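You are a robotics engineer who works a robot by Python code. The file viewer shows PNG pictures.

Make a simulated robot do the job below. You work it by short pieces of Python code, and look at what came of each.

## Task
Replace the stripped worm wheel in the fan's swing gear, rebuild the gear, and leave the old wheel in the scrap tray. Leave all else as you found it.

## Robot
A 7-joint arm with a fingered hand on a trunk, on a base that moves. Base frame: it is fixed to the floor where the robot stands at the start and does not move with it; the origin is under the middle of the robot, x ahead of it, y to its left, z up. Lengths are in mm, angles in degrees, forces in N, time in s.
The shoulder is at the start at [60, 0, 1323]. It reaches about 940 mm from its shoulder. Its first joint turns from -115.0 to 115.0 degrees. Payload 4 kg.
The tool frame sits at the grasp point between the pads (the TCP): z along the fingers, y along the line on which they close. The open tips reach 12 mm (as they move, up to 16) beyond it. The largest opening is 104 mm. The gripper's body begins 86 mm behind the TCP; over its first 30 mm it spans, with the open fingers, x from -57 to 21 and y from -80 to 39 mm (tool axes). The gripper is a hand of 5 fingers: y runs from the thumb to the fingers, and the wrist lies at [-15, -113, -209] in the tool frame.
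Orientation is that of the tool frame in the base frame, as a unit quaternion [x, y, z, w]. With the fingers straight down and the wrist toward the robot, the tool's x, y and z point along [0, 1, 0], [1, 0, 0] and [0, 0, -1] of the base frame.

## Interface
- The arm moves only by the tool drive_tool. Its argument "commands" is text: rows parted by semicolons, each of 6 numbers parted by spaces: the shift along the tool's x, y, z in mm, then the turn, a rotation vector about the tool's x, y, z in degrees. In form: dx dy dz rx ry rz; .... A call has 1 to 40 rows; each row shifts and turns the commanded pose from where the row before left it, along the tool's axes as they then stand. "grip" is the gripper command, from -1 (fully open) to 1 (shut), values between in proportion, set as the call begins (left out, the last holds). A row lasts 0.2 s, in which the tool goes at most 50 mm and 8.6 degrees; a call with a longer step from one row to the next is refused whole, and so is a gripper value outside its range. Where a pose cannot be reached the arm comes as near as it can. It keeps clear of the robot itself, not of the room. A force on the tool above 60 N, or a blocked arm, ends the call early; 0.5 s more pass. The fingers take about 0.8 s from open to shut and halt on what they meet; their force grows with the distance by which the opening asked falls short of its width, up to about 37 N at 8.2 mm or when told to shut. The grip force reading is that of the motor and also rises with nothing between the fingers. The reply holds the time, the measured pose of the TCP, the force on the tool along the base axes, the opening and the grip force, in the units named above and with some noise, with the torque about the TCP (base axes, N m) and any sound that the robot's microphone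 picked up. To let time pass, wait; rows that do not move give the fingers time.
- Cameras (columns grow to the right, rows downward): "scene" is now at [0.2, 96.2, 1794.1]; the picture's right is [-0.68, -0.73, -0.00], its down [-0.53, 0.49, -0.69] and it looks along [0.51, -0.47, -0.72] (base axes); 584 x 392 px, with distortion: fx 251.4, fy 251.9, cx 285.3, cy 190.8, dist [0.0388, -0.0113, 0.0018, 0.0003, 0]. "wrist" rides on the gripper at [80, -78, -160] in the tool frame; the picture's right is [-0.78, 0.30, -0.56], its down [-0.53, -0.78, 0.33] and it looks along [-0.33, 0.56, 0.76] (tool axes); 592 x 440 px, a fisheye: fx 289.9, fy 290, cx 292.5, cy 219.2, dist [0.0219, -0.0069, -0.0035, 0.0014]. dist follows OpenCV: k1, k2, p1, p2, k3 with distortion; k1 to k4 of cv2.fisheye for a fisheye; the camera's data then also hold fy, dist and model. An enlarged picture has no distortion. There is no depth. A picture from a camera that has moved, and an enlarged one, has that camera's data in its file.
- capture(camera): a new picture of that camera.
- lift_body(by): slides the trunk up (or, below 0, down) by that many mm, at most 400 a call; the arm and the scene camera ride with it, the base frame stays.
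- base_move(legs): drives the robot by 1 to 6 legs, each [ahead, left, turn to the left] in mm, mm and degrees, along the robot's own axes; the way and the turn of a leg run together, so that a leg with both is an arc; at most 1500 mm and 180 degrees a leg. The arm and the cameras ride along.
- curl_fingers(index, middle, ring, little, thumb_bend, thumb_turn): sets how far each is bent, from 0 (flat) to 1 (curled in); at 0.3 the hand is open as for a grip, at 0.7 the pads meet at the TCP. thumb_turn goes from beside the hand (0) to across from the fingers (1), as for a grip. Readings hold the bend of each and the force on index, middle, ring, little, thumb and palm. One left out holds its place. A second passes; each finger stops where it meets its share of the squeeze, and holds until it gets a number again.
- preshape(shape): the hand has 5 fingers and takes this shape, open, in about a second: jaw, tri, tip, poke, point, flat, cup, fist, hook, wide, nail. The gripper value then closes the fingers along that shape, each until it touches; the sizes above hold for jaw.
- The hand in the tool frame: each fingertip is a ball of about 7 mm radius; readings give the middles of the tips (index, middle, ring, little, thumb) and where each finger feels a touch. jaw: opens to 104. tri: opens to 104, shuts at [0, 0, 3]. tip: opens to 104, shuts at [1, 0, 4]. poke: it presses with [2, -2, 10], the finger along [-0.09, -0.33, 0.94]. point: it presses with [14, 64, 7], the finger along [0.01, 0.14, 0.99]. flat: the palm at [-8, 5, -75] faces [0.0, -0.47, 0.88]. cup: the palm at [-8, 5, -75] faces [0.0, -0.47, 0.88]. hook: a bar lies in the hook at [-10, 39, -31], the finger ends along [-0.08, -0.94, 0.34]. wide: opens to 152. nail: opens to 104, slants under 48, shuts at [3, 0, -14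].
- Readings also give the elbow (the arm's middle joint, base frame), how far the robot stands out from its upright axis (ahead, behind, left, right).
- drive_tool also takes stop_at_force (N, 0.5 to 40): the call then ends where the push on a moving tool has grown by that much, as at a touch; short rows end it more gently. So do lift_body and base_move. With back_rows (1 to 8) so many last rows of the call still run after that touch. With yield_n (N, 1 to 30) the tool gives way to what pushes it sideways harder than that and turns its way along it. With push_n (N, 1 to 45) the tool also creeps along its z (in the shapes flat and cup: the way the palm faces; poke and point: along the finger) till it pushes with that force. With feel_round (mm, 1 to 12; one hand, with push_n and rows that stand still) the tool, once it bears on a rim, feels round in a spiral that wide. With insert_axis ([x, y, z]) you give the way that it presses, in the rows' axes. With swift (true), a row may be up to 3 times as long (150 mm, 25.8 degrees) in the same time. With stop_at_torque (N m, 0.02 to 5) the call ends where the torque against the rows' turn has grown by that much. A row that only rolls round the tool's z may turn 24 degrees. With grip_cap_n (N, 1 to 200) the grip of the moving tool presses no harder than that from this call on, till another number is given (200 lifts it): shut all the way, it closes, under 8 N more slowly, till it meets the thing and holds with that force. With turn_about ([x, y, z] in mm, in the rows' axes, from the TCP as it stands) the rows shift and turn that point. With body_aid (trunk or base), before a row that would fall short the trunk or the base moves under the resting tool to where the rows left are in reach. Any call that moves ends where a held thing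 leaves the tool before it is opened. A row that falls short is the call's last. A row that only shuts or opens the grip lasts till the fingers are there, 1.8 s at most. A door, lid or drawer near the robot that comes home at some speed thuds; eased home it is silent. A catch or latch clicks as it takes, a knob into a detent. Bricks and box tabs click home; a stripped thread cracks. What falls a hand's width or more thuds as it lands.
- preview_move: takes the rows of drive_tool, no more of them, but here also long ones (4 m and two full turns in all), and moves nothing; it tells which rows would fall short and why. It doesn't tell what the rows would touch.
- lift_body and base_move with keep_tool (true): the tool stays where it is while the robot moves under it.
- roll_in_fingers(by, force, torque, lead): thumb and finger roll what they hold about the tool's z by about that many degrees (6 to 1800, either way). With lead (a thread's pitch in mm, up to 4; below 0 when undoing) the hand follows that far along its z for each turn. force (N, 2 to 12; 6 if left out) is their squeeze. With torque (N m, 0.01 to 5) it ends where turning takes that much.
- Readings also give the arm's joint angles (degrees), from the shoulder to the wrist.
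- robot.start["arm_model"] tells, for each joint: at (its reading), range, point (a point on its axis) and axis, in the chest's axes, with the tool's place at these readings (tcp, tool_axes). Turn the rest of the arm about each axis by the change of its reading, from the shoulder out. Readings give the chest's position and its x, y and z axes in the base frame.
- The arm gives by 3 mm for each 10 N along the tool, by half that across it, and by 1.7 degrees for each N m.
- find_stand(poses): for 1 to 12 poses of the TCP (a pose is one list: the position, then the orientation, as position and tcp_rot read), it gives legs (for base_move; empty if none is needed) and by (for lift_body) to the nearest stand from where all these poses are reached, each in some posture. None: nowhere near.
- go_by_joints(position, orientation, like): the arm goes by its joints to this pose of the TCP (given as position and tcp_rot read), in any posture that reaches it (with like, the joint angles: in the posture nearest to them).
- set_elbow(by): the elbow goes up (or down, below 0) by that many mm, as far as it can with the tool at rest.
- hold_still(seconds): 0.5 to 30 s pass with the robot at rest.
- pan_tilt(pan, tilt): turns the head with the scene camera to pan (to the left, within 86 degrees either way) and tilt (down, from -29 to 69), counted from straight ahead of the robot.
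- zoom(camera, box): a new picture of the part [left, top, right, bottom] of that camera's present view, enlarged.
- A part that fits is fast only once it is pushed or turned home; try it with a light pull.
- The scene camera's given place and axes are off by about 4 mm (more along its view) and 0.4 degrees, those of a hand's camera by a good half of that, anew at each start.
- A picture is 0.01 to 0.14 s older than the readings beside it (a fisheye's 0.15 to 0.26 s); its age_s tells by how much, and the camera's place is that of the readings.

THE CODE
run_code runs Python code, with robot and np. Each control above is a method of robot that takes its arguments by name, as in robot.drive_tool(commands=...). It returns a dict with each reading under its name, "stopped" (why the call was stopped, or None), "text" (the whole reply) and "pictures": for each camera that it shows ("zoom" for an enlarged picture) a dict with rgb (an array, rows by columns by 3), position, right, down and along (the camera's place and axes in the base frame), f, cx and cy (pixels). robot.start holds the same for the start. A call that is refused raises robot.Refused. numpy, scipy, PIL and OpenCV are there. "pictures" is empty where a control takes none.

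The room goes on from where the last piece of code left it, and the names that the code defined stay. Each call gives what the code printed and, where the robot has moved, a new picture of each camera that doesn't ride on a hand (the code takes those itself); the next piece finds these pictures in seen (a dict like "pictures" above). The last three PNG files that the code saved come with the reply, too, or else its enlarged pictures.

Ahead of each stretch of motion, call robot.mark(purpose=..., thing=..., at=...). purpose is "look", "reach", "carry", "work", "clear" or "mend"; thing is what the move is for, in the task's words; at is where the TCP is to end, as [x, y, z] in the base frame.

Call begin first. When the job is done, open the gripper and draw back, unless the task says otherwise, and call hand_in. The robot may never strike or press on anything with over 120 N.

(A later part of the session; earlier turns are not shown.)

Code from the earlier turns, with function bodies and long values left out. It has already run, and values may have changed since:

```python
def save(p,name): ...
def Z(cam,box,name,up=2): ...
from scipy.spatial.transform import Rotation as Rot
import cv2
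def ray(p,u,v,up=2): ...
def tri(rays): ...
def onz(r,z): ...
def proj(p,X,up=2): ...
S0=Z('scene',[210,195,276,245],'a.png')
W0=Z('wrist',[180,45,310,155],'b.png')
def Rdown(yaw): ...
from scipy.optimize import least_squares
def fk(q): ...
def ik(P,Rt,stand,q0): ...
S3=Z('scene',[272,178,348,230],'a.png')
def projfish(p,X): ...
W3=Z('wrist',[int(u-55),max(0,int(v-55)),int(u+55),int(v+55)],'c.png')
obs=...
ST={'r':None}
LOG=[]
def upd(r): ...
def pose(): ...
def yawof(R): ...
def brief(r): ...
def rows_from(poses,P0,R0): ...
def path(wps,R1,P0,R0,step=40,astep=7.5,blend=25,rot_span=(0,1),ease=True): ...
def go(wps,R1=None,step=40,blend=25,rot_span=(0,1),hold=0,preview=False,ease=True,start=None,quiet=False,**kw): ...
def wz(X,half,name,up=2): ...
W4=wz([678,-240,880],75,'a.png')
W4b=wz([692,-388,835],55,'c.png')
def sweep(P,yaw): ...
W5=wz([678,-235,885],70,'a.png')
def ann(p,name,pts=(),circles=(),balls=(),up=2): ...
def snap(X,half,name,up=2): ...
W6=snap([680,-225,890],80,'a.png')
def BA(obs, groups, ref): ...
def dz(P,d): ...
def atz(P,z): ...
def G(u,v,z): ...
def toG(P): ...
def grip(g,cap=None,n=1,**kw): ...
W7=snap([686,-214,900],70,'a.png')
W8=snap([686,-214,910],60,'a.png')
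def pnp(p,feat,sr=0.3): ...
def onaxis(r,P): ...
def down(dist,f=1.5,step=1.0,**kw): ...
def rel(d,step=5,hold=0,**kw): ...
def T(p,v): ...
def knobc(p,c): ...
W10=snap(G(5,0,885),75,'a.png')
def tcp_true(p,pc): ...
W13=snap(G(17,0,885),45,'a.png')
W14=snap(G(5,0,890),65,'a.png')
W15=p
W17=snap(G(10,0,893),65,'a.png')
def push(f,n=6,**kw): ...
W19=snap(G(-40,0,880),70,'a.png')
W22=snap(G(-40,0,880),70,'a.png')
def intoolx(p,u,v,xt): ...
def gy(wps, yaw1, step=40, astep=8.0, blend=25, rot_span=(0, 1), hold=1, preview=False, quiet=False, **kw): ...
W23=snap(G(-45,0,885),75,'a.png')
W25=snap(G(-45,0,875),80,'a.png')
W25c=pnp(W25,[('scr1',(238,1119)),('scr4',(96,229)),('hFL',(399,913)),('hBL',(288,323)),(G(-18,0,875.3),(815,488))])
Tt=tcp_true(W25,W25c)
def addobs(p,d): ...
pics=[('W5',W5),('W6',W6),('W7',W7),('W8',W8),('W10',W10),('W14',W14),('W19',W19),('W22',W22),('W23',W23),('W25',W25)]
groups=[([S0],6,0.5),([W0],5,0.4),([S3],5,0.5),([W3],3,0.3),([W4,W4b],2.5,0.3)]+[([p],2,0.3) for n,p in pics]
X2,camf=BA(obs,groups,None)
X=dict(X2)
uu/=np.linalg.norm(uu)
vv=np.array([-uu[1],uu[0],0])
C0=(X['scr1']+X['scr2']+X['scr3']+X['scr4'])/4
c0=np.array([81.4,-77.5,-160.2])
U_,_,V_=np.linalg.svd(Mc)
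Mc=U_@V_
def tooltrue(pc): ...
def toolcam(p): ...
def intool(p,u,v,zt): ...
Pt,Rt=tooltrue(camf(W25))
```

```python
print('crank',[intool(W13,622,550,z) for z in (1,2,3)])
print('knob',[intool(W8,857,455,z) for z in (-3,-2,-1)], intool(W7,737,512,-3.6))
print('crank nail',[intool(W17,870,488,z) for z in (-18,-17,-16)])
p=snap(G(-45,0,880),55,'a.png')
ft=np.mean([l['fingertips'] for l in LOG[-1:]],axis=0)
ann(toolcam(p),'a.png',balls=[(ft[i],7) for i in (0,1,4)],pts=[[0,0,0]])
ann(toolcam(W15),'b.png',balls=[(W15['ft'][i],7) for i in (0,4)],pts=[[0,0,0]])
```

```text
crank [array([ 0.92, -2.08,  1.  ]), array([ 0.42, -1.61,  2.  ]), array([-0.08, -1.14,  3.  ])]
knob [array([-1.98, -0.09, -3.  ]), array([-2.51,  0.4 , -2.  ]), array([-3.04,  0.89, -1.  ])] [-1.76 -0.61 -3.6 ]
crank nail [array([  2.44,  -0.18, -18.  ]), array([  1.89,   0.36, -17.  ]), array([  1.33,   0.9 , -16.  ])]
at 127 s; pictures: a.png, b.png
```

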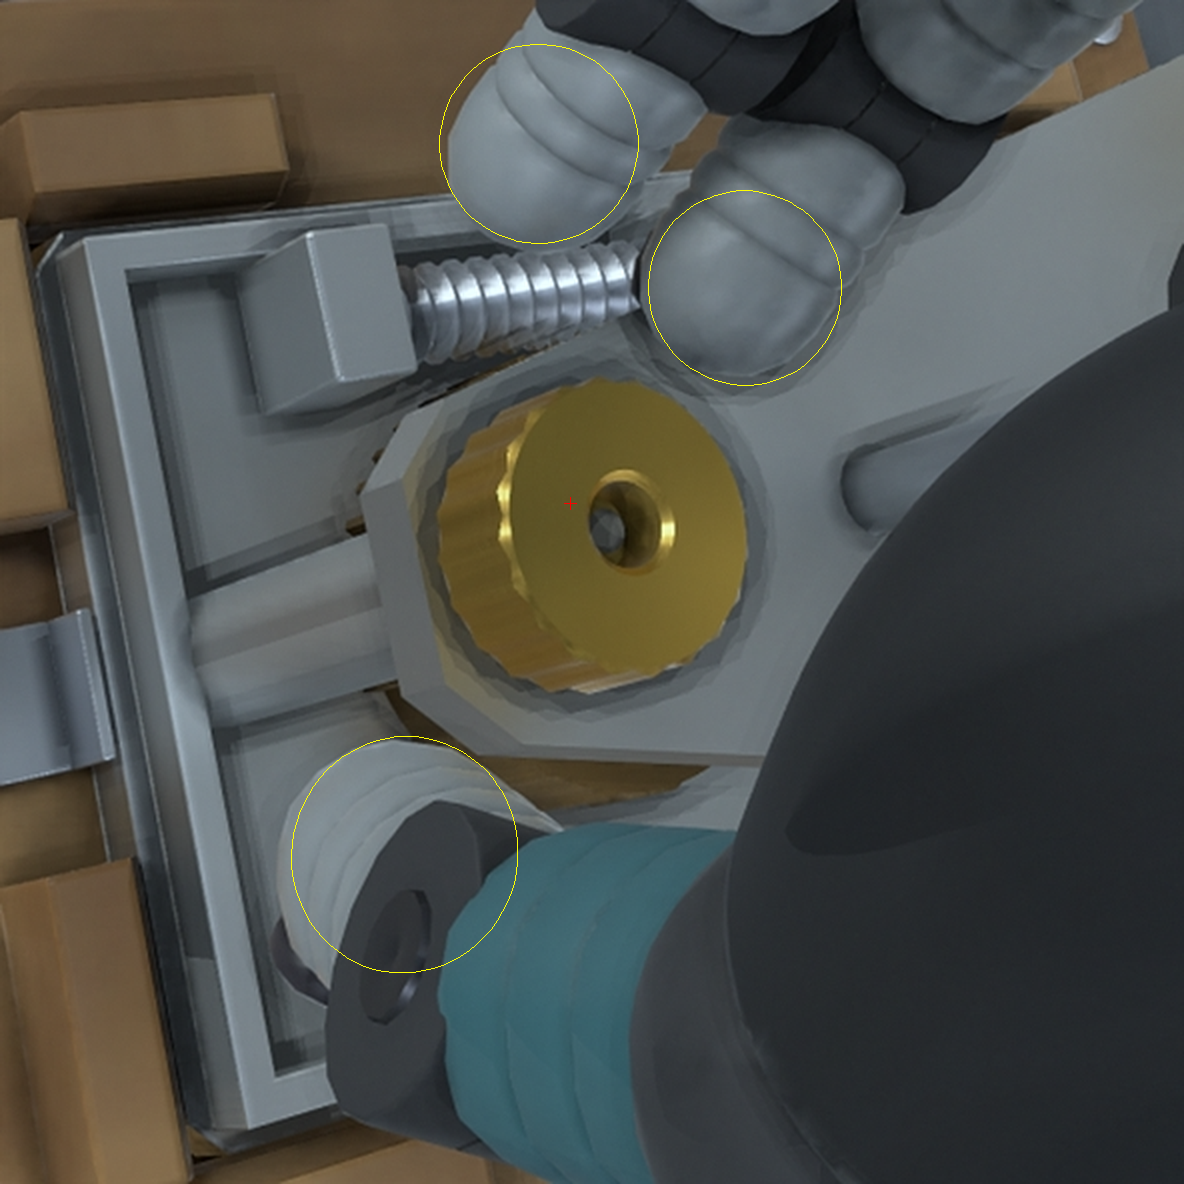

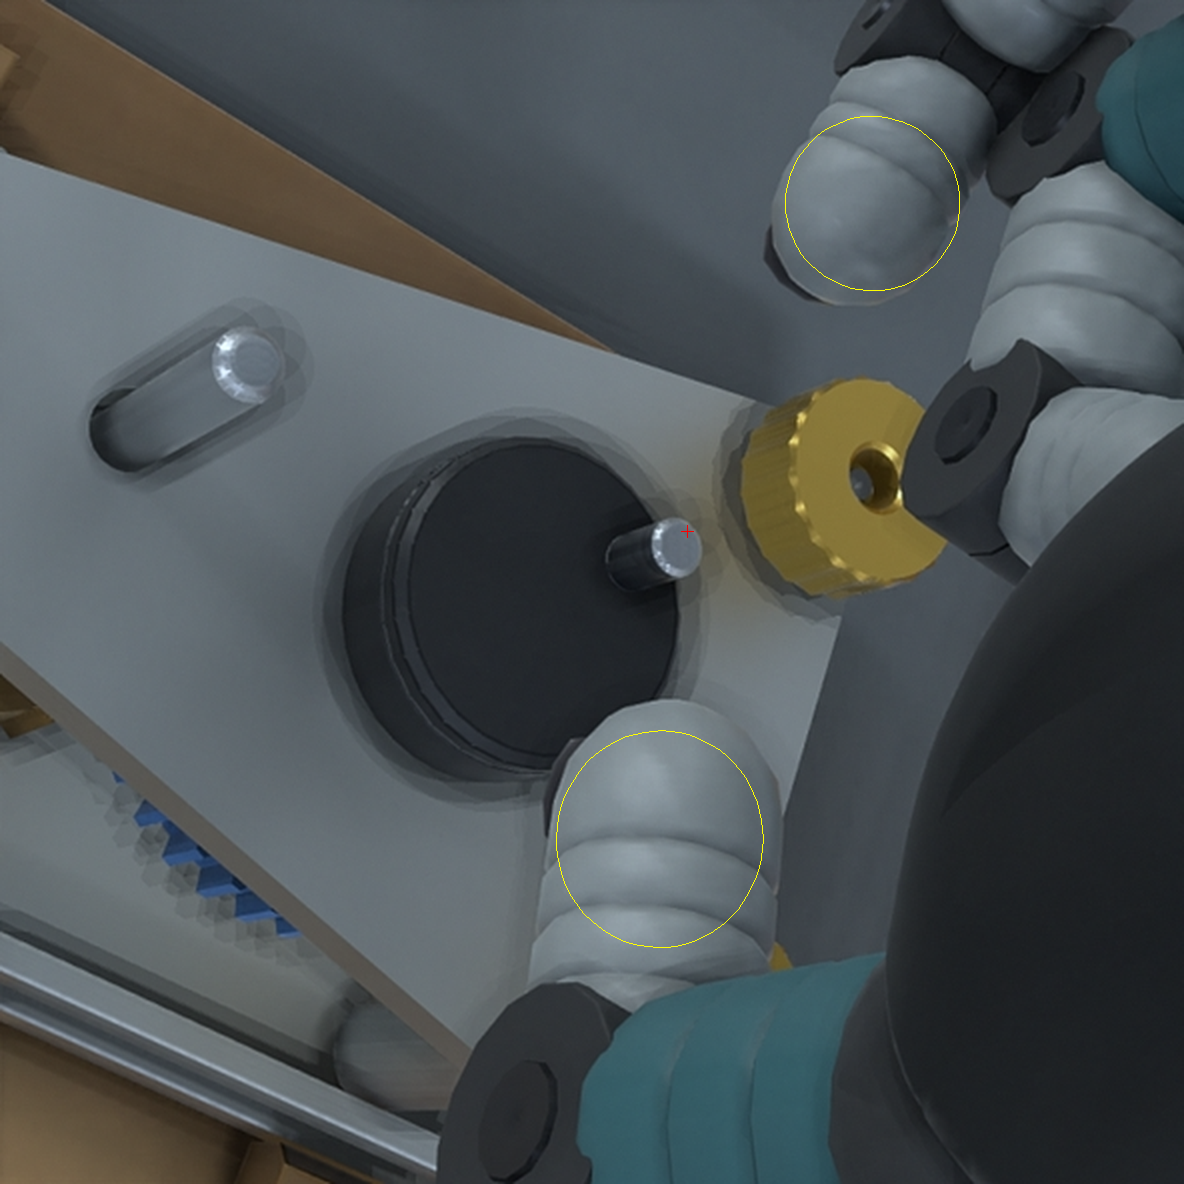

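```python
c0=np.array([81.6,-77.0,-160.2])
def gray(p):
    if 'g' not in p: p['g']=cv2.GaussianBlur(cv2.cvtColor(p['rgb'],cv2.COLOR_RGB2GRAY).astype(np.float32),(0,0),0.7)
    return p['g']
def projN(p,Q):
    q=Q-p['position']; z=q@p['along']; return p['cx']+p['f']*(q@p['right'])/z, p['cy']+p['f']*(q@p['down'])/z
RES=0.25
def patch(p,Xp,n):
    a=np.arange(-n,n+1)*RES; Q=np.array(Xp)+a[None,:,None]*uu+a[:,None,None]*vv
    u,v=projN(p,Q); g=gray(p)
    if u.min()<0 or v.min()<0 or u.max()>g.shape[1]-1 or v.max()>g.shape[0]-1: return None
    return cv2.remap(g,u.astype(np.float32),v.astype(np.float32),cv2.INTER_LINEAR)
def ncc(a,b):
    a=a-a.mean(); b=b-b.mean(); return float((a*b).sum()/np.sqrt((a*a).sum()*(b*b).sum()+1e-9))
def vdir(p,Xp):
    d=p['position']-Xp; return d/np.linalg.norm(d)
KF=[camf(p) for p in (W4,W5,W6,W7,W8,W10,W14,W19,W22,W23,W25)]
FE=[]
def okzone(g): return (abs(g[0])>53 or abs(g[1])>31) and abs(g[0])<86 and abs(g[1])<62
def harvest(A,KF,zone=okzone,zs=np.arange(818,837,0.5),nmin=2):
    n=0
    cs=cv2.goodFeaturesToTrack(gray(A),300,0.004,10,blockSize=7)
    for c in cs[:,0]:
        rr=ray(A,c[0],c[1],up=1); Xm=onz(rr,zs.mean())
        if not zone(toG(Xm)): continue
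        oth=[B for B in KF if B is not A and 0.985>vdir(A,Xm)@vdir(B,Xm)>0.75 or B is not A and 0.997>vdir(A,Xm)@vdir(B,Xm)>=0.985]
        S=np.zeros((len(zs),len(oth)))
        for i,z in enumerate(zs):
            Xz=onz(rr,z); ta=patch(A,Xz,12)
            if ta is None: continue
            for j,B in enumerate(oth):
                tb=patch(B,Xz,12)
                if tb is not None: S[i,j]=ncc(ta,tb)
        if not len(oth): continue
        sc=np.clip(S-0.75,0,1).sum(1); i=int(sc.argmax())
        if i in (0,len(zs)-1) or (S[i]>0.88).sum()<nmin: continue
        dzz=0.5*(sc[i-1]-sc[i+1])/(sc[i-1]-2*sc[i]+sc[i+1]-1e-9); Xz=onz(rr,zs[i]+dzz*(zs[1]-zs[0]))
        if not zone(toG(Xz)) or any(np.linalg.norm(Xz-f['X'])<2.5 for f in FE): continue
        tp=[(vdir(B,Xz),patch(B,Xz,12)) for B in [A]+[B for j,B in enumerate(oth) if S[i,j]>0.85]]
        tp=[t for t in tp if t[1] is not None]
        if tp: FE.append({'X':Xz,'t':tp}); n+=1
    return n
print([harvest(A,KF) for A in KF],len(FE))
def camof(p,P,R):
    q=dict(p); q['position']=P+R.apply(c0); M=R.as_matrix()@Mc; q['right'],q['down'],q['along']=M.T; return q
def locate(p,init=None,verbose=True,learn=False):
    gray(p); P,R=(p['P'],p['R']) if init is None else init
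    for it,sr in enumerate((26,8,5)):
        q=camof(p,P,R); ob=[]
        for f in FE:
            d=vdir(q,f['X']); k=int(np.argmax([d@t[0] for t in f['t']]))
            if d@f['t'][k][0]<0.8: continue
            big=patch(q,f['X'],12+sr)
            if big is None: continue
            m=cv2.matchTemplate(big,f['t'][k][1],cv2.TM_CCOEFF_NORMED); iy,ix=np.unravel_index(m.argmax(),m.shape)
            if m[iy,ix]<0.82 or min(ix,iy)==0 or max(ix,iy)==2*sr: continue
            sx=0.5*(m[iy,ix-1]-m[iy,ix+1])/(m[iy,ix-1]-2*m[iy,ix]+m[iy,ix+1]-1e-9); sy=0.5*(m[iy-1,ix]-m[iy+1,ix])/(m[iy-1,ix]-2*m[iy,ix]+m[iy+1,ix]-1e-9)
            ob.append((f['X'],np.array(projN(q,f['X']+RES*((ix+sx-sr)*uu+(iy+sy-sr)*vv))),f))
        if len(ob)<5: print('locate failed',len(ob)); return None
        XX=np.array([o[0] for o in ob]); UV=np.array([o[1] for o in ob]); sc=230/p['f']
        def pr(x): return p['P']+x[:3],Rot.from_rotvec(np.radians(x[3:]))*p['R']
        def res(x): return ((np.array(projN(camof(p,*pr(x)),XX)).T-UV)*sc).ravel()
        x=np.r_[P-p['P'],(R*p['R'].inv()).as_rotvec(degrees=True)]
        if it==0:
            e=res(x).reshape(-1,2); cnt=[(np.linalg.norm(e-a,axis=1)<1.0).sum() for a in e]; keep=np.linalg.norm(e-e[int(np.argmax(cnt))],axis=1)<1.6
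            XX=XX[keep]; UV=UV[keep]
        s=least_squares(lambda x:np.r_[res(x)/0.15,x[:3]/5,x[3:]/0.2],x,loss='cauchy',f_scale=1.5); P,R=pr(s.x)
    e=np.linalg.norm(res(s.x).reshape(-1,2),axis=1)
    p['Pt'],p['Rt']=P,R; p['c']=camof(p,P,R)
    if learn:
        for o,ee in zip(ob,e):
            if ee<0.25 and max(vdir(p['c'],o[0])@t[0] for t in o[2]['t'])<0.995: o[2]['t'].append((vdir(p['c'],o[0]),patch(p['c'],o[0],12)))
    if verbose: print('loc n=%d/%d med %.2f'%((e<0.35).sum(),len(e),np.median(e)),'G',toG(P),'true-read',s.x[:3],'rot',s.x[3:])
    return P,R
for n,p in pics: locate(p); print('     BA',n,toG(tooltrue(camf(p))[0]))
ann(KF[0],'a.png',pts=[f['X'] for f in FE])
```

```text
[35, 27, 7, 6, 1, 10, 2, 23, 4, 5, 1] 121
loc n=79/84 med 0.02 G [-15.03  -5.55 979.33] true-read [-2.18 -0.09 -0.37] rot [-0.16  0.18  0.01]
     BA W5 [-15.21  -5.54 979.19]
loc n=83/89 med 0.02 G [-19.46  -1.1  929.12] true-read [-0.02  0.03  1.32] rot [-0.05 -0.31  0.05]
     BA W6 [-19.49  -1.27 929.11]
loc n=39/40 med 0.01 G [-18.29   0.58 913.19] true-read [-0.13  0.12 -0.71] rot [ 0.02 -0.03 -0.03]
     BA W7 [-18.27   0.58 913.17]
loc n=27/29 med 0.04 G [-17.92   1.66 938.28] true-read [-1.42 -0.01 -1.62] rot [ 0.01 -0.01  0.02]
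     BA W8 [-17.8    1.53 938.11]
loc n=26/31 med 0.02 G [ 16.51   0.   906.56] true-read [0.83 0.49 1.26] rot [ 0.04 -0.   -0.02]
     BA W10 [ 16.49   0.01 906.58]
loc n=10/13 med 0.03 G [ 18.43   0.97 911.91] true-read [ 0.41 -1.45  2.51] rot [0.05 0.01 0.2 ]
     BA W14 [ 18.12   0.85 911.4 ]
loc n=88/88 med 0.01 G [-49.9    0.8  905.11] true-read [1.27 1.05 2.41] rot [ 0.26 -0.11 -0.16]
     BA W19 [-49.9    0.71 905.04]
loc n=20/26 med 0.07 G [-42.67  -5.84 886.57] true-read [ 2.64  5.89 -3.13] rot [-0.04 -0.03 -0.05]
     BA W22 [-42.49  -5.68 886.63]
loc n=68/72 med 0.02 G [-51.63  -0.46 916.71] true-read [ 0.19 -0.05 -1.89] rot [ 0.08 -0.11  0.22]
     BA W23 [-51.54  -0.55 916.6 ]
loc n=66/70 med 0.01 G [-53.53   1.46 888.49] true-read [-1.33 -0.26 -1.11] rot [ 0.06 -0.02 -0.16]
     BA W25 [-53.58   1.4  888.48]
at 127 s; pictures: a.png
```

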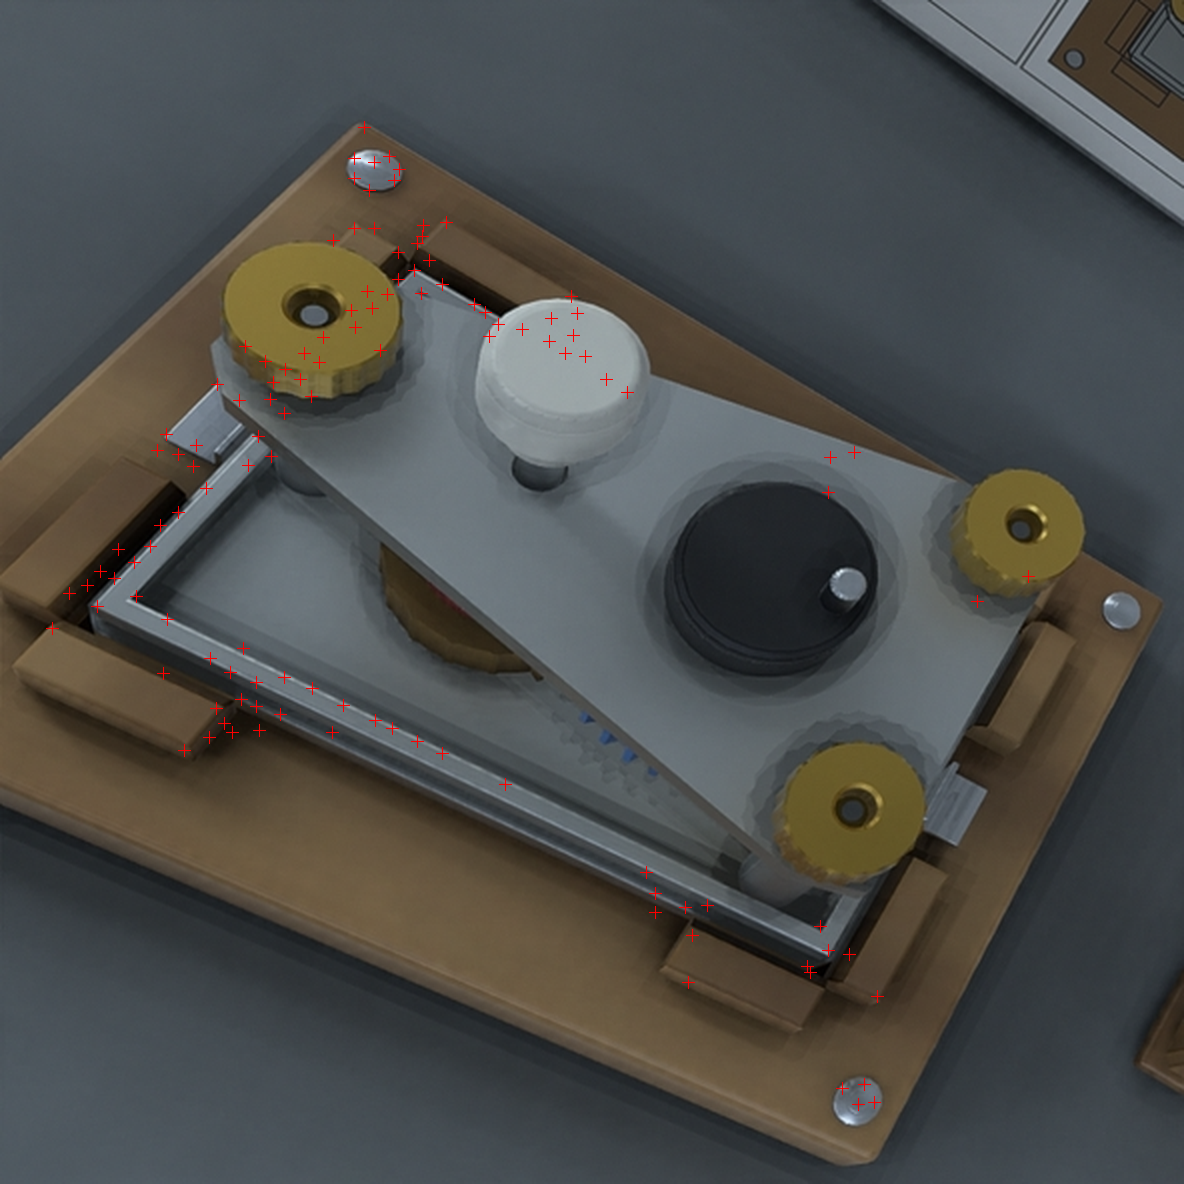

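```python
for Xp in (X['scr3'],X['scr1']):
    tp=[(vdir(B,Xp),patch(B,Xp,14)) for B in (KF[0],KF[8],KF[9],KF[10])]; tp=[(a,b[2:-2,2:-2]) for a,b in tp if b is not None]
    if Xp is X['scr3']: tp=tp[:1]
    FE.append({'X':Xp,'t':tp})
def zoomat(Xp,half):
    p=robot.capture(camera='wrist')['pictures']['wrist']; u,v=projfish(p,Xp)
    u=min(max(u,half),592-half); v=min(max(v,half),440-half)
    p=robot.zoom(camera='wrist',box=[int(u-half),int(v-half),int(u+half),int(v+half)])['pictures']['zoom']
    p['P'],p['R']=pose(); p['ft']=np.array(ST['r']['fingertips']); return p
def look(c=None,half=100,learn=True,verbose=True):
    if c is None:
        g=toG(pose()[0]); c=G(np.clip(g[0]*0.3-10,-30,10),0,830)
    p=zoomat(c,half); o=locate(p,learn=learn,verbose=verbose); ST['L']=p if o is not None else None; return p
def view(Xp,half,name='a.png',circles=(),pts=(),up=2):
    # enlarged picture with the pose of the last look
    p=zoomat(Xp,half); L=ST.get('L')
    p['c']=camof(p,L['Pt'],L['Rt']) if L is not None and np.linalg.norm(L['P']-p['P'])<0.5 else camof(p,p['P'],p['R'])
    ann(p['c'],name,circles=circles,pts=pts,up=up); return p
def inhand(Xp,L=None):
    L=L or ST['L']; return L['Rt'].inv().apply(Xp-L['Pt'])
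def step(d,rv=(0,0,0),n=1,hold=1,quiet=False,**kw):
    row='%.3f %.3f %.3f %.3f %.3f %.3f'%tuple(np.r_[d,rv]/n)
    r=upd(robot.drive_tool(commands='; '.join([row]*n+['0 0 0 0 0 0']*hold),**kw))
    if not quiet: brief(r)
    return r
NA=G(-49.9,-0.1,889.8)
L=look(); e=inhand(NA); print(e)
robot.mark(purpose='reach',thing='left thumb nut',at=list(G(-50,0,890)))
r=step(e-[0,1.8,0.5],n=2)
L=look(); print(inhand(NA))
p=view(NA,40,up=1)
```

```text
loc n=48/68 med 0.08 G [-53.63   1.38 888.49] true-read [-1.4  -0.15 -1.11] rot [-0.04 -0.03 -0.15]
[-3.87  1.03 -1.34]
t 127.6 P [689.3, -182.1, 889.1] yaw -45.0 tilt(0.4,0.5) F [0.3, -0.8, 0.2] T [0.01, 0.03, -0.01] w 35.1 gf 0.1 ff [0.0, 0.0, 0.0, 0.0, 0.0, 0.0] stop None
    {"joints allow a turn about the tool's z of": [290.0, -270.0]}
loc n=49/67 med 0.09 G [-51.37  -1.42 888.65] true-read [ 1.2   0.73 -0.45] rot [-0.17  0.26 -0.19]
[-0.38  1.93 -1.15]
at 128 s; pictures: scene, a.png
```

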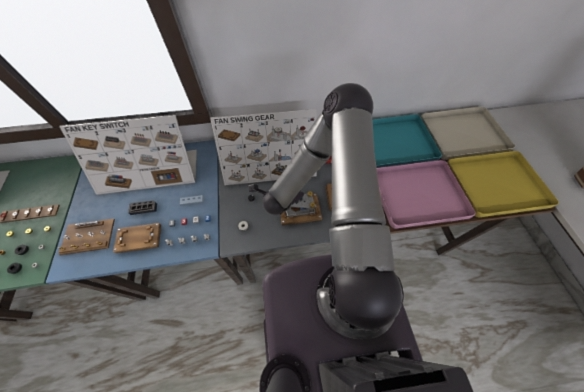

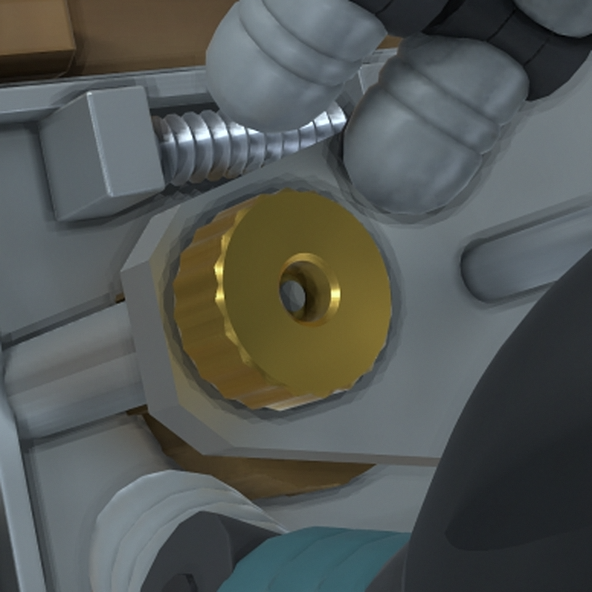

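```python
r=step([0,0,-1.7])
L=look(); print(inhand(NA))
r=grip(1,cap=7,n=2); print(r['fingertips'])
L=look(); print(inhand(NA))
p=view(NA,40,up=1)
```

```text
t 128.1 P [689.9, -182.0, 891.2] yaw -45.0 tilt(0.3,0.5) F [0.3, 1.4, -0.1] T [-0.02, -0.03, 0.0] w 35.1 gf 0.1 ff [0.0, 0.0, 0.0, 0.1, 0.0, 0.0] stop None
    {"joints allow a turn about the tool's z of": [290.0, -270.0]}
loc n=48/66 med 0.09 G [-50.14  -2.98 888.69] true-read [-1.13 -0.36 -2.51] rot [-0.02  0.05 -0.12]
[ 1.54  2.45 -1.1 ]
t 130.4 P [690.1, -182.4, 891.3] yaw -45.0 tilt(0.3,0.4) F [0.6, -1.7, 0.4] T [0.0, -0.05, 0.02] w 14.6 gf 4.4 ff [2.3, 2.9, 0.1, 0.0, 3.8, 0.0] stop None
    {'mean force': [0.5, -0.67, -0.01], 'touch': [[5.5, 10.9, 4.2], [-5.7, 10.4, 3.6], None, None, [0.6, -7.2, 2.4]], "joints allow a turn about the tool's z of": [290.0, -270.0]}
   tips [9.0, 14.4, 4.4] [-0.2, -13.0, 1.9]
[[9.0, 14.4, 4.4], [-8.7, 15.9, 4.2], [-25.4, -6.8, -62.5], [-36.7, -7.1, -67.8], [-0.2, -13.0, 1.9]]
loc n=48/71 med 0.12 G [-49.64  -2.83 889.8 ] true-read [-1.25 -0.47 -1.5 ] rot [ 0.05  0.15 -0.16]
[1.84 2.03 0.01]
at 130 s; pictures: scene, a.png
```

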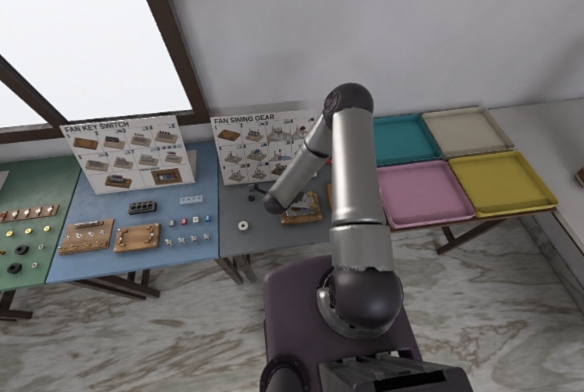

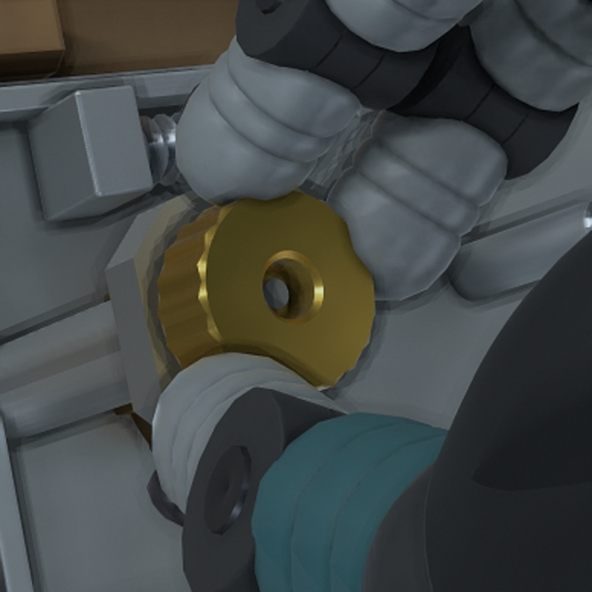

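```python
robot.mark(purpose='work',thing='left thumb nut',at=list(G(-50,0,890)))
def turn(deg,per=8,dz=0,about=(0.3,2.2,0),hold=1,quiet=False,**kw):
    # deg>0: anticlockwise seen from above
    n=int(np.ceil(abs(deg)/per)); w=np.ones(n)
    rows=['0 0 %.3f 0 0 %.3f'%(-dz/n,-deg/n)]*n+['0 0 0 0 0 0']*hold
    r=upd(robot.drive_tool(commands='; '.join(rows),turn_about=list(about),**kw)); ST['yaw_now']=ST['yaw_now']+deg
    if not quiet: brief(r)
    return r
r=turn(30,per=6,grip=1,grip_cap_n=11,hold=3); print(r['fingertips'])
L=look(); print(inhand(NA))
p=view(NA,40,up=1)
```

```text
t 132.1 P [689.2, -183.5, 891.3] yaw -14.9 tilt(0.3,0.1) F [0.4, -0.5, 0.9] T [0.0, 0.0, -0.04] w 12.7 gf 8.3 ff [4.1, 4.9, 0.1, 0.0, 6.6, 0.0] stop None
    {'mean force': [-0.05, -0.21, 0.13], 'touch': [[4.6, 11.2, 3.6], [-6.4, 10.0, 4.4], None, None, [1.2, -7.0, 3.4]], "joints allow a turn about the tool's z of": [320.0, -240.0]}
[[8.4, 14.3, 4.0], [-8.6, 14.2, 4.5], [-24.9, -3.8, -66.2], [-36.8, -5.8, -71.2], [0.5, -12.2, 3.0]]
loc n=61/80 med 0.14 G [-48.4  -2.1 890.2] true-read [ 0.18 -0.7  -1.1 ] rot [-0.17 -0.02 -0.35]
[1.72 1.81 0.41]
at 132 s; pictures: scene, a.png
```

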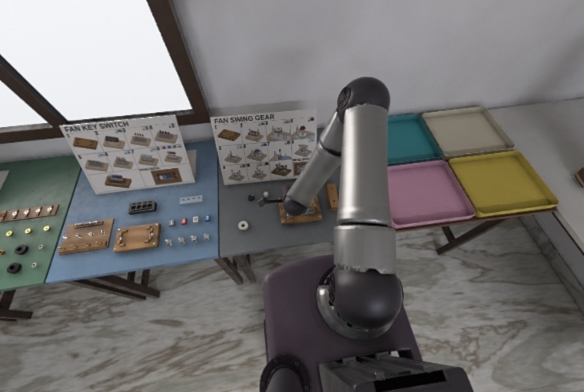

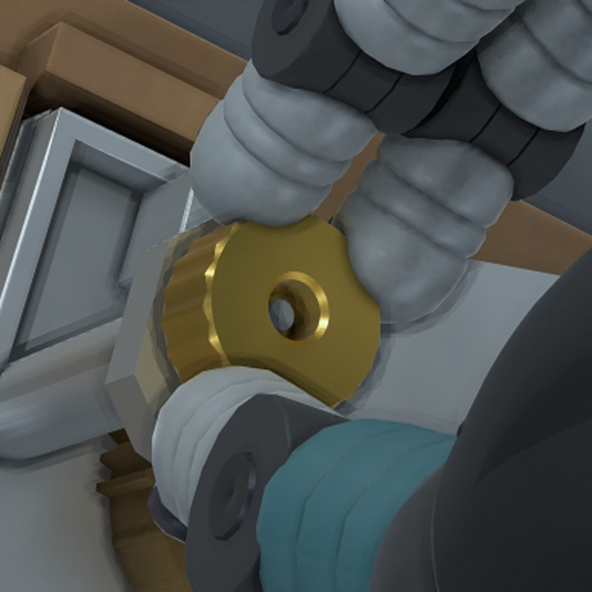

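```python
def circ_score(pc,Xc,rad,dr=0.25,signed=False):
    a=np.linspace(0,2*np.pi,72,endpoint=False); E=np.c_[np.cos(a),np.sin(a),0*a]; g=gray(pc); v=[]
    for rr in (rad-dr,rad+dr):
        u_,v_=projN(pc,Xc+rr*E); v.append(cv2.remap(g,u_.astype(np.float32)[None],v_.astype(np.float32)[None],cv2.INTER_LINEAR)[0])
    d=v[1]-v[0]
    return d.mean() if signed else np.sqrt(np.abs(d)).mean()
def nutz(N,z0,z1,name=None):
    p=zoomat(atz(N,(z0+z1)/2),35); L=ST['L']; gray(p); pc=camof(p,L['Pt'],L['Rt'])
    best=(-1,)
    for z in np.arange(z0,z1,0.2):
        for s in (-0.6,-0.3,0,0.3,0.6):
            w=vdir(pc,N); side=np.array([-w[1],w[0],0]); side/=np.linalg.norm(side); c=atz(N,z)+s*side
            sc=circ_score(pc,c,3.2,0.15)+circ_score(pc,c,9.3,0.25)
            if sc>best[0]: best=(sc,z,s,c)
    if name: ann(pc,name,circles=[(best[3],3.2),(best[3],9.3)],up=1)
    return best[:3]
def stroke(N,y0,y1,dz=0,cap=8,zt=None):
    # open hand returns to y0, grips, turns to y1
    r=turn(y0-ST['yaw_now'],per=12,grip=0.37,quiet=True)
    L=look(verbose=False); e=inhand(N) if 'Pt' in L else None
    print('  start: nut axis in hand',e)
    r=grip(1,cap=cap,n=1)
    return turn(y1-y0,per=10,dz=dz)
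r=turn(60,per=10); 
r=grip(0.37); L=look(); print(inhand(NA), nutz(NA,887,896))
r=turn(-90,per=12); L=look(); print(inhand(NA), nutz(NA,887,896,'a.png'))
```

```text
t 134.0 P [689.6, -187.4, 890.4] yaw 45.0 tilt(0.4,0.3) F [0.6, -1.1, -0.1] T [-0.03, 0.04, -0.02] w 14.0 gf 10.2 ff [3.9, 5.3, 0.1, 0.1, 8.7, 0.0] stop None
    {'touch': [[5.6, 10.7, 4.3], [-6.0, 9.9, 3.7], None, None, [-0.2, -7.0, 3.7]], "joints allow a turn about the tool's z of": [360.0, -180.0]}
t 135.5 P [689.7, -187.5, 890.7] yaw 45.0 tilt(0.5,0.4) F [-0.3, 0.0, -0.3] T [0.0, 0.03, 0.01] w 34.8 gf 0.1 ff [0.0, 0.1, 0.0, 0.1, 0.1, 0.1] stop None
    {'mean force': [-0.06, -0.24, -0.27], "joints allow a turn about the tool's z of": [360.0, -180.0]}
   tips [9.1, 24.7, 4.1] [0.1, -23.8, 2.7]
loc n=17/41 med 0.57 G [-46.37   0.64 890.47] true-read [ 2.09  0.88 -0.23] rot [1.04 0.24 0.07]
[2.68 2.38 0.76] (np.float32(5.132651), np.float64(889.8000000000006), 0.6)
t 138.7 P [689.8, -182.1, 890.4] yaw -45.1 tilt(0.2,0.7) F [-0.4, -0.2, -0.4] T [0.02, 0.01, 0.05] w 34.8 gf 0.0 ff [0.0, 0.0, 0.0, 0.1, 0.1, 0.0] stop None
    {"joints allow a turn about the tool's z of": [290.0, -270.0]}
loc n=52/66 med 0.09 G [-49.89  -3.04 891.18] true-read [-1.12 -0.49  0.78] rot [-0.26  0.11 -0.13]
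[1.75 2.36 1.39] (np.float32(7.0387526), np.float64(889.4000000000005), 0.3)
at 139 s; pictures: scene, a.png
```

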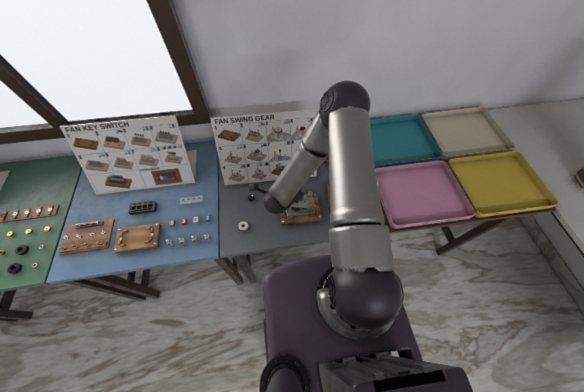

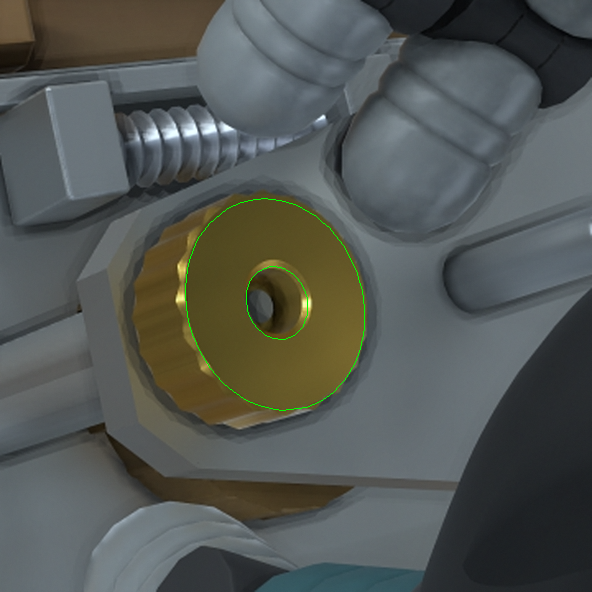

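```python
def nutz(N,z0,z1,name=None):
    p=zoomat(atz(N,(z0+z1)/2),35); L=ST['L']; gray(p); pc=camof(p,L['Pt'],L['Rt'])
    best=(-1,); w=vdir(pc,N); side=np.array([-w[1],w[0],0]); side/=np.linalg.norm(side)
    for z in np.arange(z0,z1,0.1):
        for s in (-0.6,-0.4,-0.2,0,0.2,0.4,0.6):
            c=atz(N,z)+s*side
            sc=circ_score(pc,c,3.6,0.12)+circ_score(pc,c,9.35,0.2)
            if sc>best[0]: best=(sc,z,s,c)
    if name: ann(pc,name,circles=[(best[3],3.6),(best[3],9.35)],up=1)
    return [round(float(x),2) for x in best[:3]]
print(nutz(NA,887,896,'b.png'))
for i in range(4):
    r=upd(robot.drive_tool(commands='0 0 0 0 0 0',grip=1,grip_cap_n=8))
    r=turn(90,per=11.5)
    if 'touch' not in r or r['width']<10 or np.linalg.norm(r['contact_force'])>5: print('check'); break
    r=upd(robot.drive_tool(commands='0 0 0 0 0 0',grip=0.37))
    r=turn(-90,per=13,quiet=True)
    L=look(verbose=False); print(inhand(NA), nutz(NA,887,896,'a.png'))
```

```text
[7.34, 889.6, 0.0]
t 143.1 P [690.0, -186.6, 891.4] yaw 45.2 tilt(0.2,0.4) F [0.3, 2.5, 1.1] T [-0.02, 0.01, -0.01] w 14.5 gf 7.7 ff [4.7, 3.3, 0.0, 0.0, 4.8, 0.0] stop None
    {'touch': [[5.5, 10.4, 3.9], [-6.8, 9.0, 4.6], None, None, [-0.2, -6.5, 3.3]], "joints allow a turn about the tool's z of": [360.0, -180.0]}
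[1.84 2.66 0.69] [6.72, 889.9, -0.4]
t 151.7 P [690.0, -187.0, 889.3] yaw 44.7 tilt(0.3,0.1) F [0.5, 1.4, 1.6] T [0.01, 0.02, -0.04] w 13.4 gf 8.2 ff [4.9, 3.5, 0.1, 0.0, 6.5, 0.1] stop None
    {'touch': [[6.8, 9.7, 4.4], [-5.0, 11.9, 2.2], None, None, [-1.3, -6.6, 3.5]], "joints allow a turn about the tool's z of": [360.0, -180.0]}
[2.22 1.78 0.99] [7.11, 890.0, -0.2]
t 159.8 P [689.5, -187.2, 891.8] yaw 45.1 tilt(0.2,0.3) F [-0.6, -1.1, 0.0] T [0.01, -0.01, -0.03] w 12.5 gf 5.8 ff [2.3, 3.3, 0.0, 0.0, 6.0, 0.0] stop None
    {'touch': [[5.4, 8.9, 4.1], [-6.4, 10.0, 3.5], None, None, [0.4, -6.4, 2.9]], "joints allow a turn about the tool's z of": [360.0, -180.0]}
[1.38 2.59 1.16] [6.77, 890.2, 0.0]
t 168.7 P [690.8, -187.2, 891.4] yaw 45.0 tilt(0.1,0.1) F [0.9, 0.6, -0.4] T [0.01, -0.01, -0.05] w 12.3 gf 8.4 ff [4.2, 4.8, 0.1, 0.0, 5.9, 0.0] stop None
    {'touch': [[6.7, 10.4, 4.3], [-6.0, 8.4, 3.7], None, None, [0.1, -8.2, 3.3]], "joints allow a turn about the tool's z of": [360.0, -180.0]}
[1.78 2.23 1.07] [7.0, 890.5, 0.0]
at 173 s; pictures: scene, b.png, a.png
```

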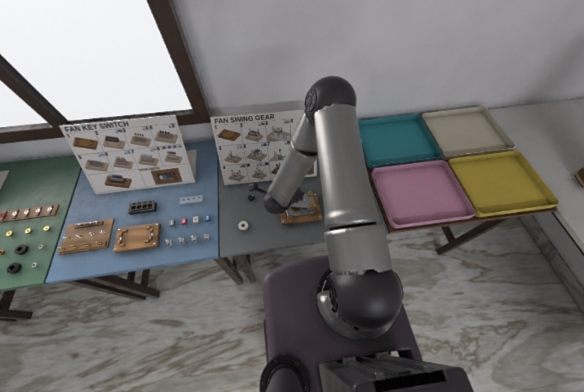

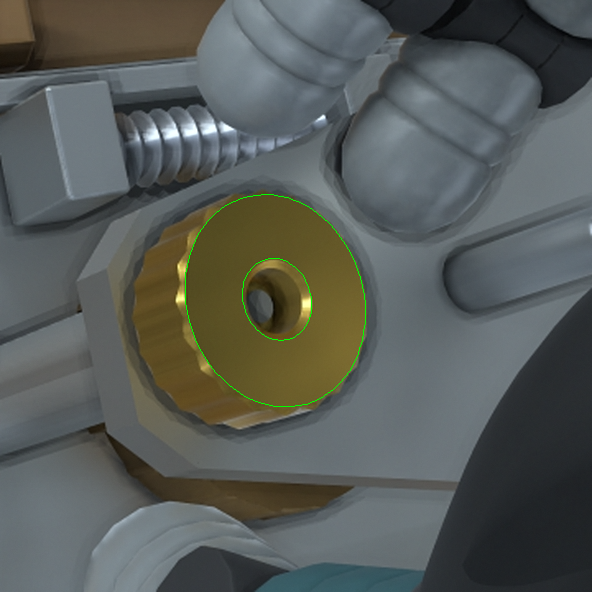

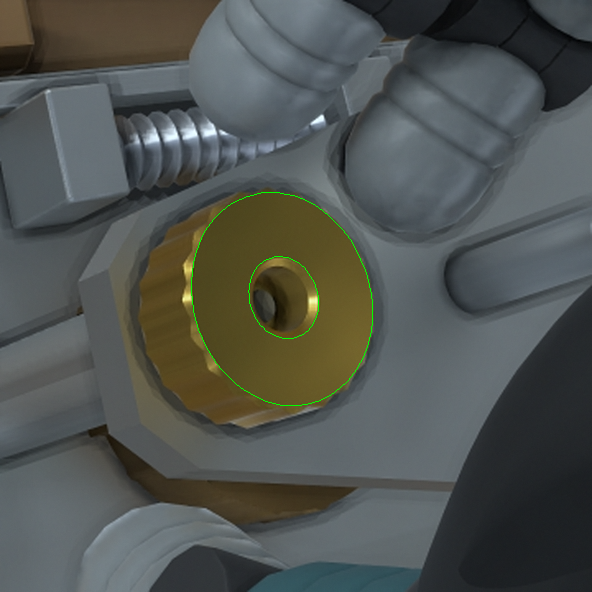

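```python
TURNS={'A':450}
def mf(r): return np.array(r.get('mean force',r['contact_force']))
def undo(N,key,y0,y1,nmax,ztop,pull=3.0,per=14,pitch=0.85):
    for i in range(nmax):
        r=upd(robot.drive_tool(commands='0 0 0 0 0 0',grip=1,grip_cap_n=9))
        if 'touch' not in r or r['width']<9.5: print('bad grip'); brief(r); return 'bad',ztop
        r=turn(y1-y0,per=per,dz=pull+pitch*(y1-y0)/360,hold=3,quiet=True); TURNS[key]=TURNS.get(key,0)+y1-y0
        F=mf(r); print(key,TURNS[key],'t',r['t'],'F',F,'w',r['width'],'ff',r['finger forces'],'z',r['position'][2],r.get('heard',''),r['stopped'] or '')
        if 'touch' not in r or r['width']<9.5 or np.linalg.norm(F)>9 or r['stopped']: print('check'); brief(r); return 'bad',ztop
        if F[2]>-0.5 or 'heard' in r:
            r=step([0,0,-3],hold=3,quiet=True); F=mf(r); print('   more pull',F,r['width'],r.get('heard',''))
            if F[2]>-0.7: return 'free',ztop
            back=pull+3
        else: back=pull
        r=upd(robot.drive_tool(commands='0 0 0 0 0 0',grip=0.48))
        r=turn(y0-y1,per=per+2,dz=-back,quiet=True)
        L=look(verbose=False)
        if 'Pt' not in L: return 'noloc',ztop
        m=nutz(N,ztop-1,ztop+3,'a.png'); ztop=m[1]; e=inhand(atz(N,ztop)); print('     top',m,'in hand',e,'j',r['joint angles'])
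        if abs(e[0]-1)>2.5 or abs(e[1]-2.2)>2.5 or e[2]>1.2 or e[2]<-3.5: step(e-[1,2.2,-1],quiet=True)
    return 'more',ztop
res,zt=undo(NA,'A',-45,50,4,890.5); print(res,zt)
```

```text
A 545 t 177.6 F [ 2.53  0.73 -2.57] w 10.8 ff [4.2, 5.1, 0.1, 0.0, 5.6, 0.0] z 893.4  
     top [6.98, 890.7, 0.0] in hand [1.64 1.8  0.82] j [-0.7, 71.2, 22.1, 112.4, 55.8, -54.5, -15.6]
A 640 t 186.7 F [-1.31 -0.36  1.25] w 11.1 ff [2.3, 0.9, 0.1, 0.0, 4.1, 0.0] z 896.2  
   more pull [ 0.21 -0.17  1.82] 9.4 
free 890.7
at 188 s; pictures: scene, a.png
```

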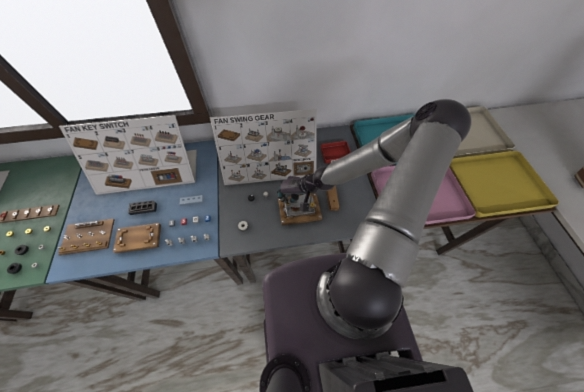

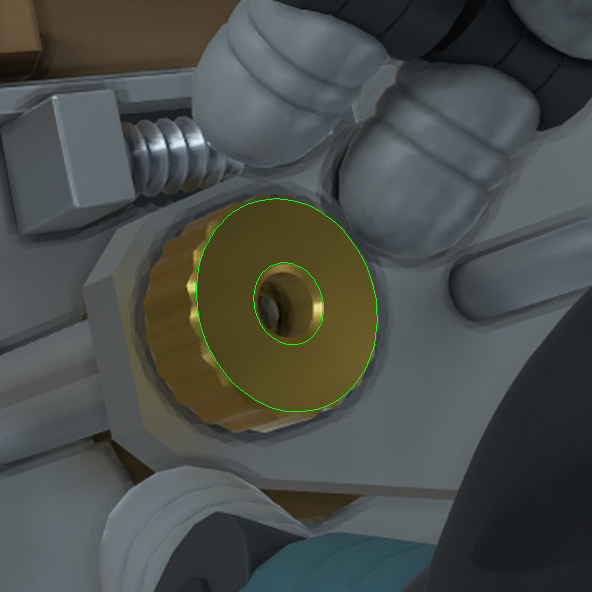

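```python
brief(ST['r']); print(ST['r']['fingertips'])
L=look(); 
p=view(dz(NA,2),45)
```

```text
t 188.2 P [690.2, -188.6, 900.1] yaw 50.0 tilt(0.4,0.5) F [0.5, -0.5, 3.1] T [0.03, -0.06, 0.0] w 9.4 gf 9.0 ff [2.4, 3.3, 0.0, 0.1, 4.8, 0.0] stop None
    {'mean force': [0.21, -0.17, 1.82], 'touch': [[5.8, 11.2, 11.4], [-5.3, 9.5, 10.7], None, None, [-2.3, -6.5, 10.8]], "joints allow a turn about the tool's z of": [360.0, 0.0]}
[[8.3, 10.9, 3.1], [-8.9, 13.3, 2.6], [-25.2, -4.8, -64.5], [-36.9, -6.3, -68.8], [-0.5, -4.8, 2.2]]
loc n=15/38 med 0.40 G [-46.1    1.51 898.07] true-read [ 2.41  1.59 -2.03] rot [ 0.14 -0.03 -0.15]
at 188 s; pictures: a.png
```

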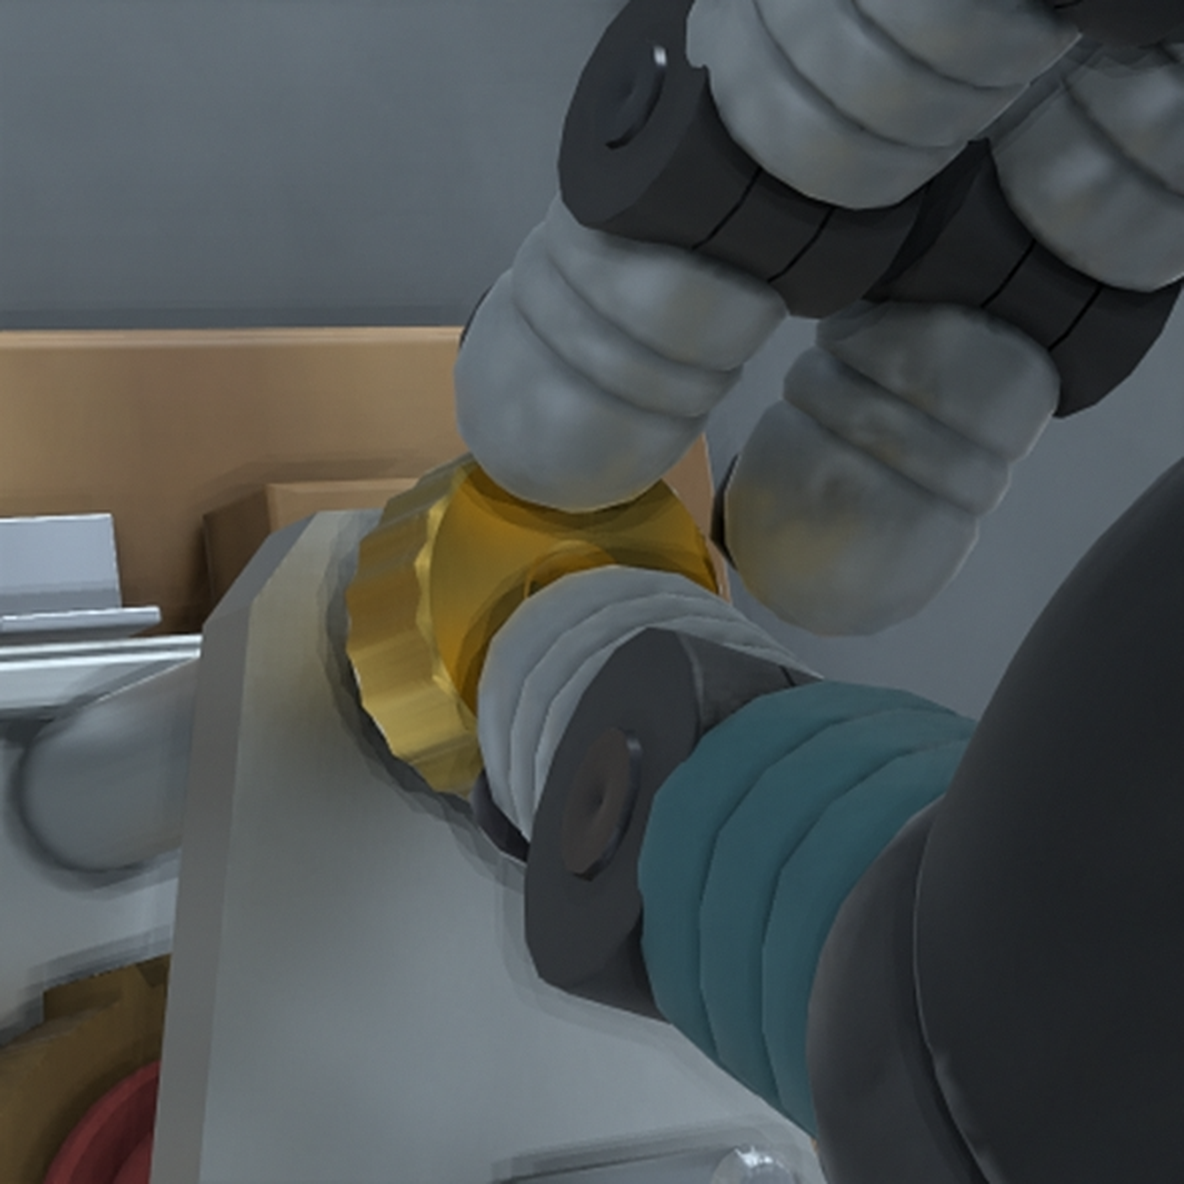

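```python
print('stud top',onaxis(ray(camf(W25),637,516),NA),onaxis(ray(camf(W23),564,554),NA),onaxis(ray(camf(W10),111,268),NA),onaxis(ray(camf(W4),314,315),NA))
robot.mark(purpose='mend',thing='left thumb nut',at=list(G(-50,0,890)))
r=upd(robot.drive_tool(commands='0 0 0 0 0 0',grip=0.45))
r=turn(-95,per=14,dz=-7.5)
L=look(); m=nutz(NA,889.5,894,'a.png'); print(m,inhand(atz(NA,m[1])),r['joint angles'])
```

```text
stud top (np.float64(887.2170140979463), np.float64(0.09412290820390508)) (np.float64(886.5634199365983), np.float64(0.10204540867634151)) (np.float64(886.9401075918299), np.float64(0.009442019074686751)) (np.float64(886.1175164521735), np.float64(0.017354478920213582))
t 192.7 P [689.3, -181.5, 890.2] yaw -45.1 tilt(0.1,0.3) F [0.0, 0.5, 0.6] T [-0.04, -0.02, 0.03] w 28.9 gf 0.0 ff [0.0, 0.0, 0.1, 0.0, 0.0, 0.0] stop None
    {"joints allow a turn about the tool's z of": [290.0, -90.0]}
loc n=50/64 med 0.07 G [-51.08  -3.01 889.78] true-read [-0.41  0.08 -0.42] rot [-0.08  0.02 -0.21]
[7.13, 891.0, -0.2] [ 0.79  3.03 -1.22] [-2.0, 71.0, 20.9, 112.3, 56.1, -53.6, -14.7]
at 193 s; pictures: scene, a.png
```

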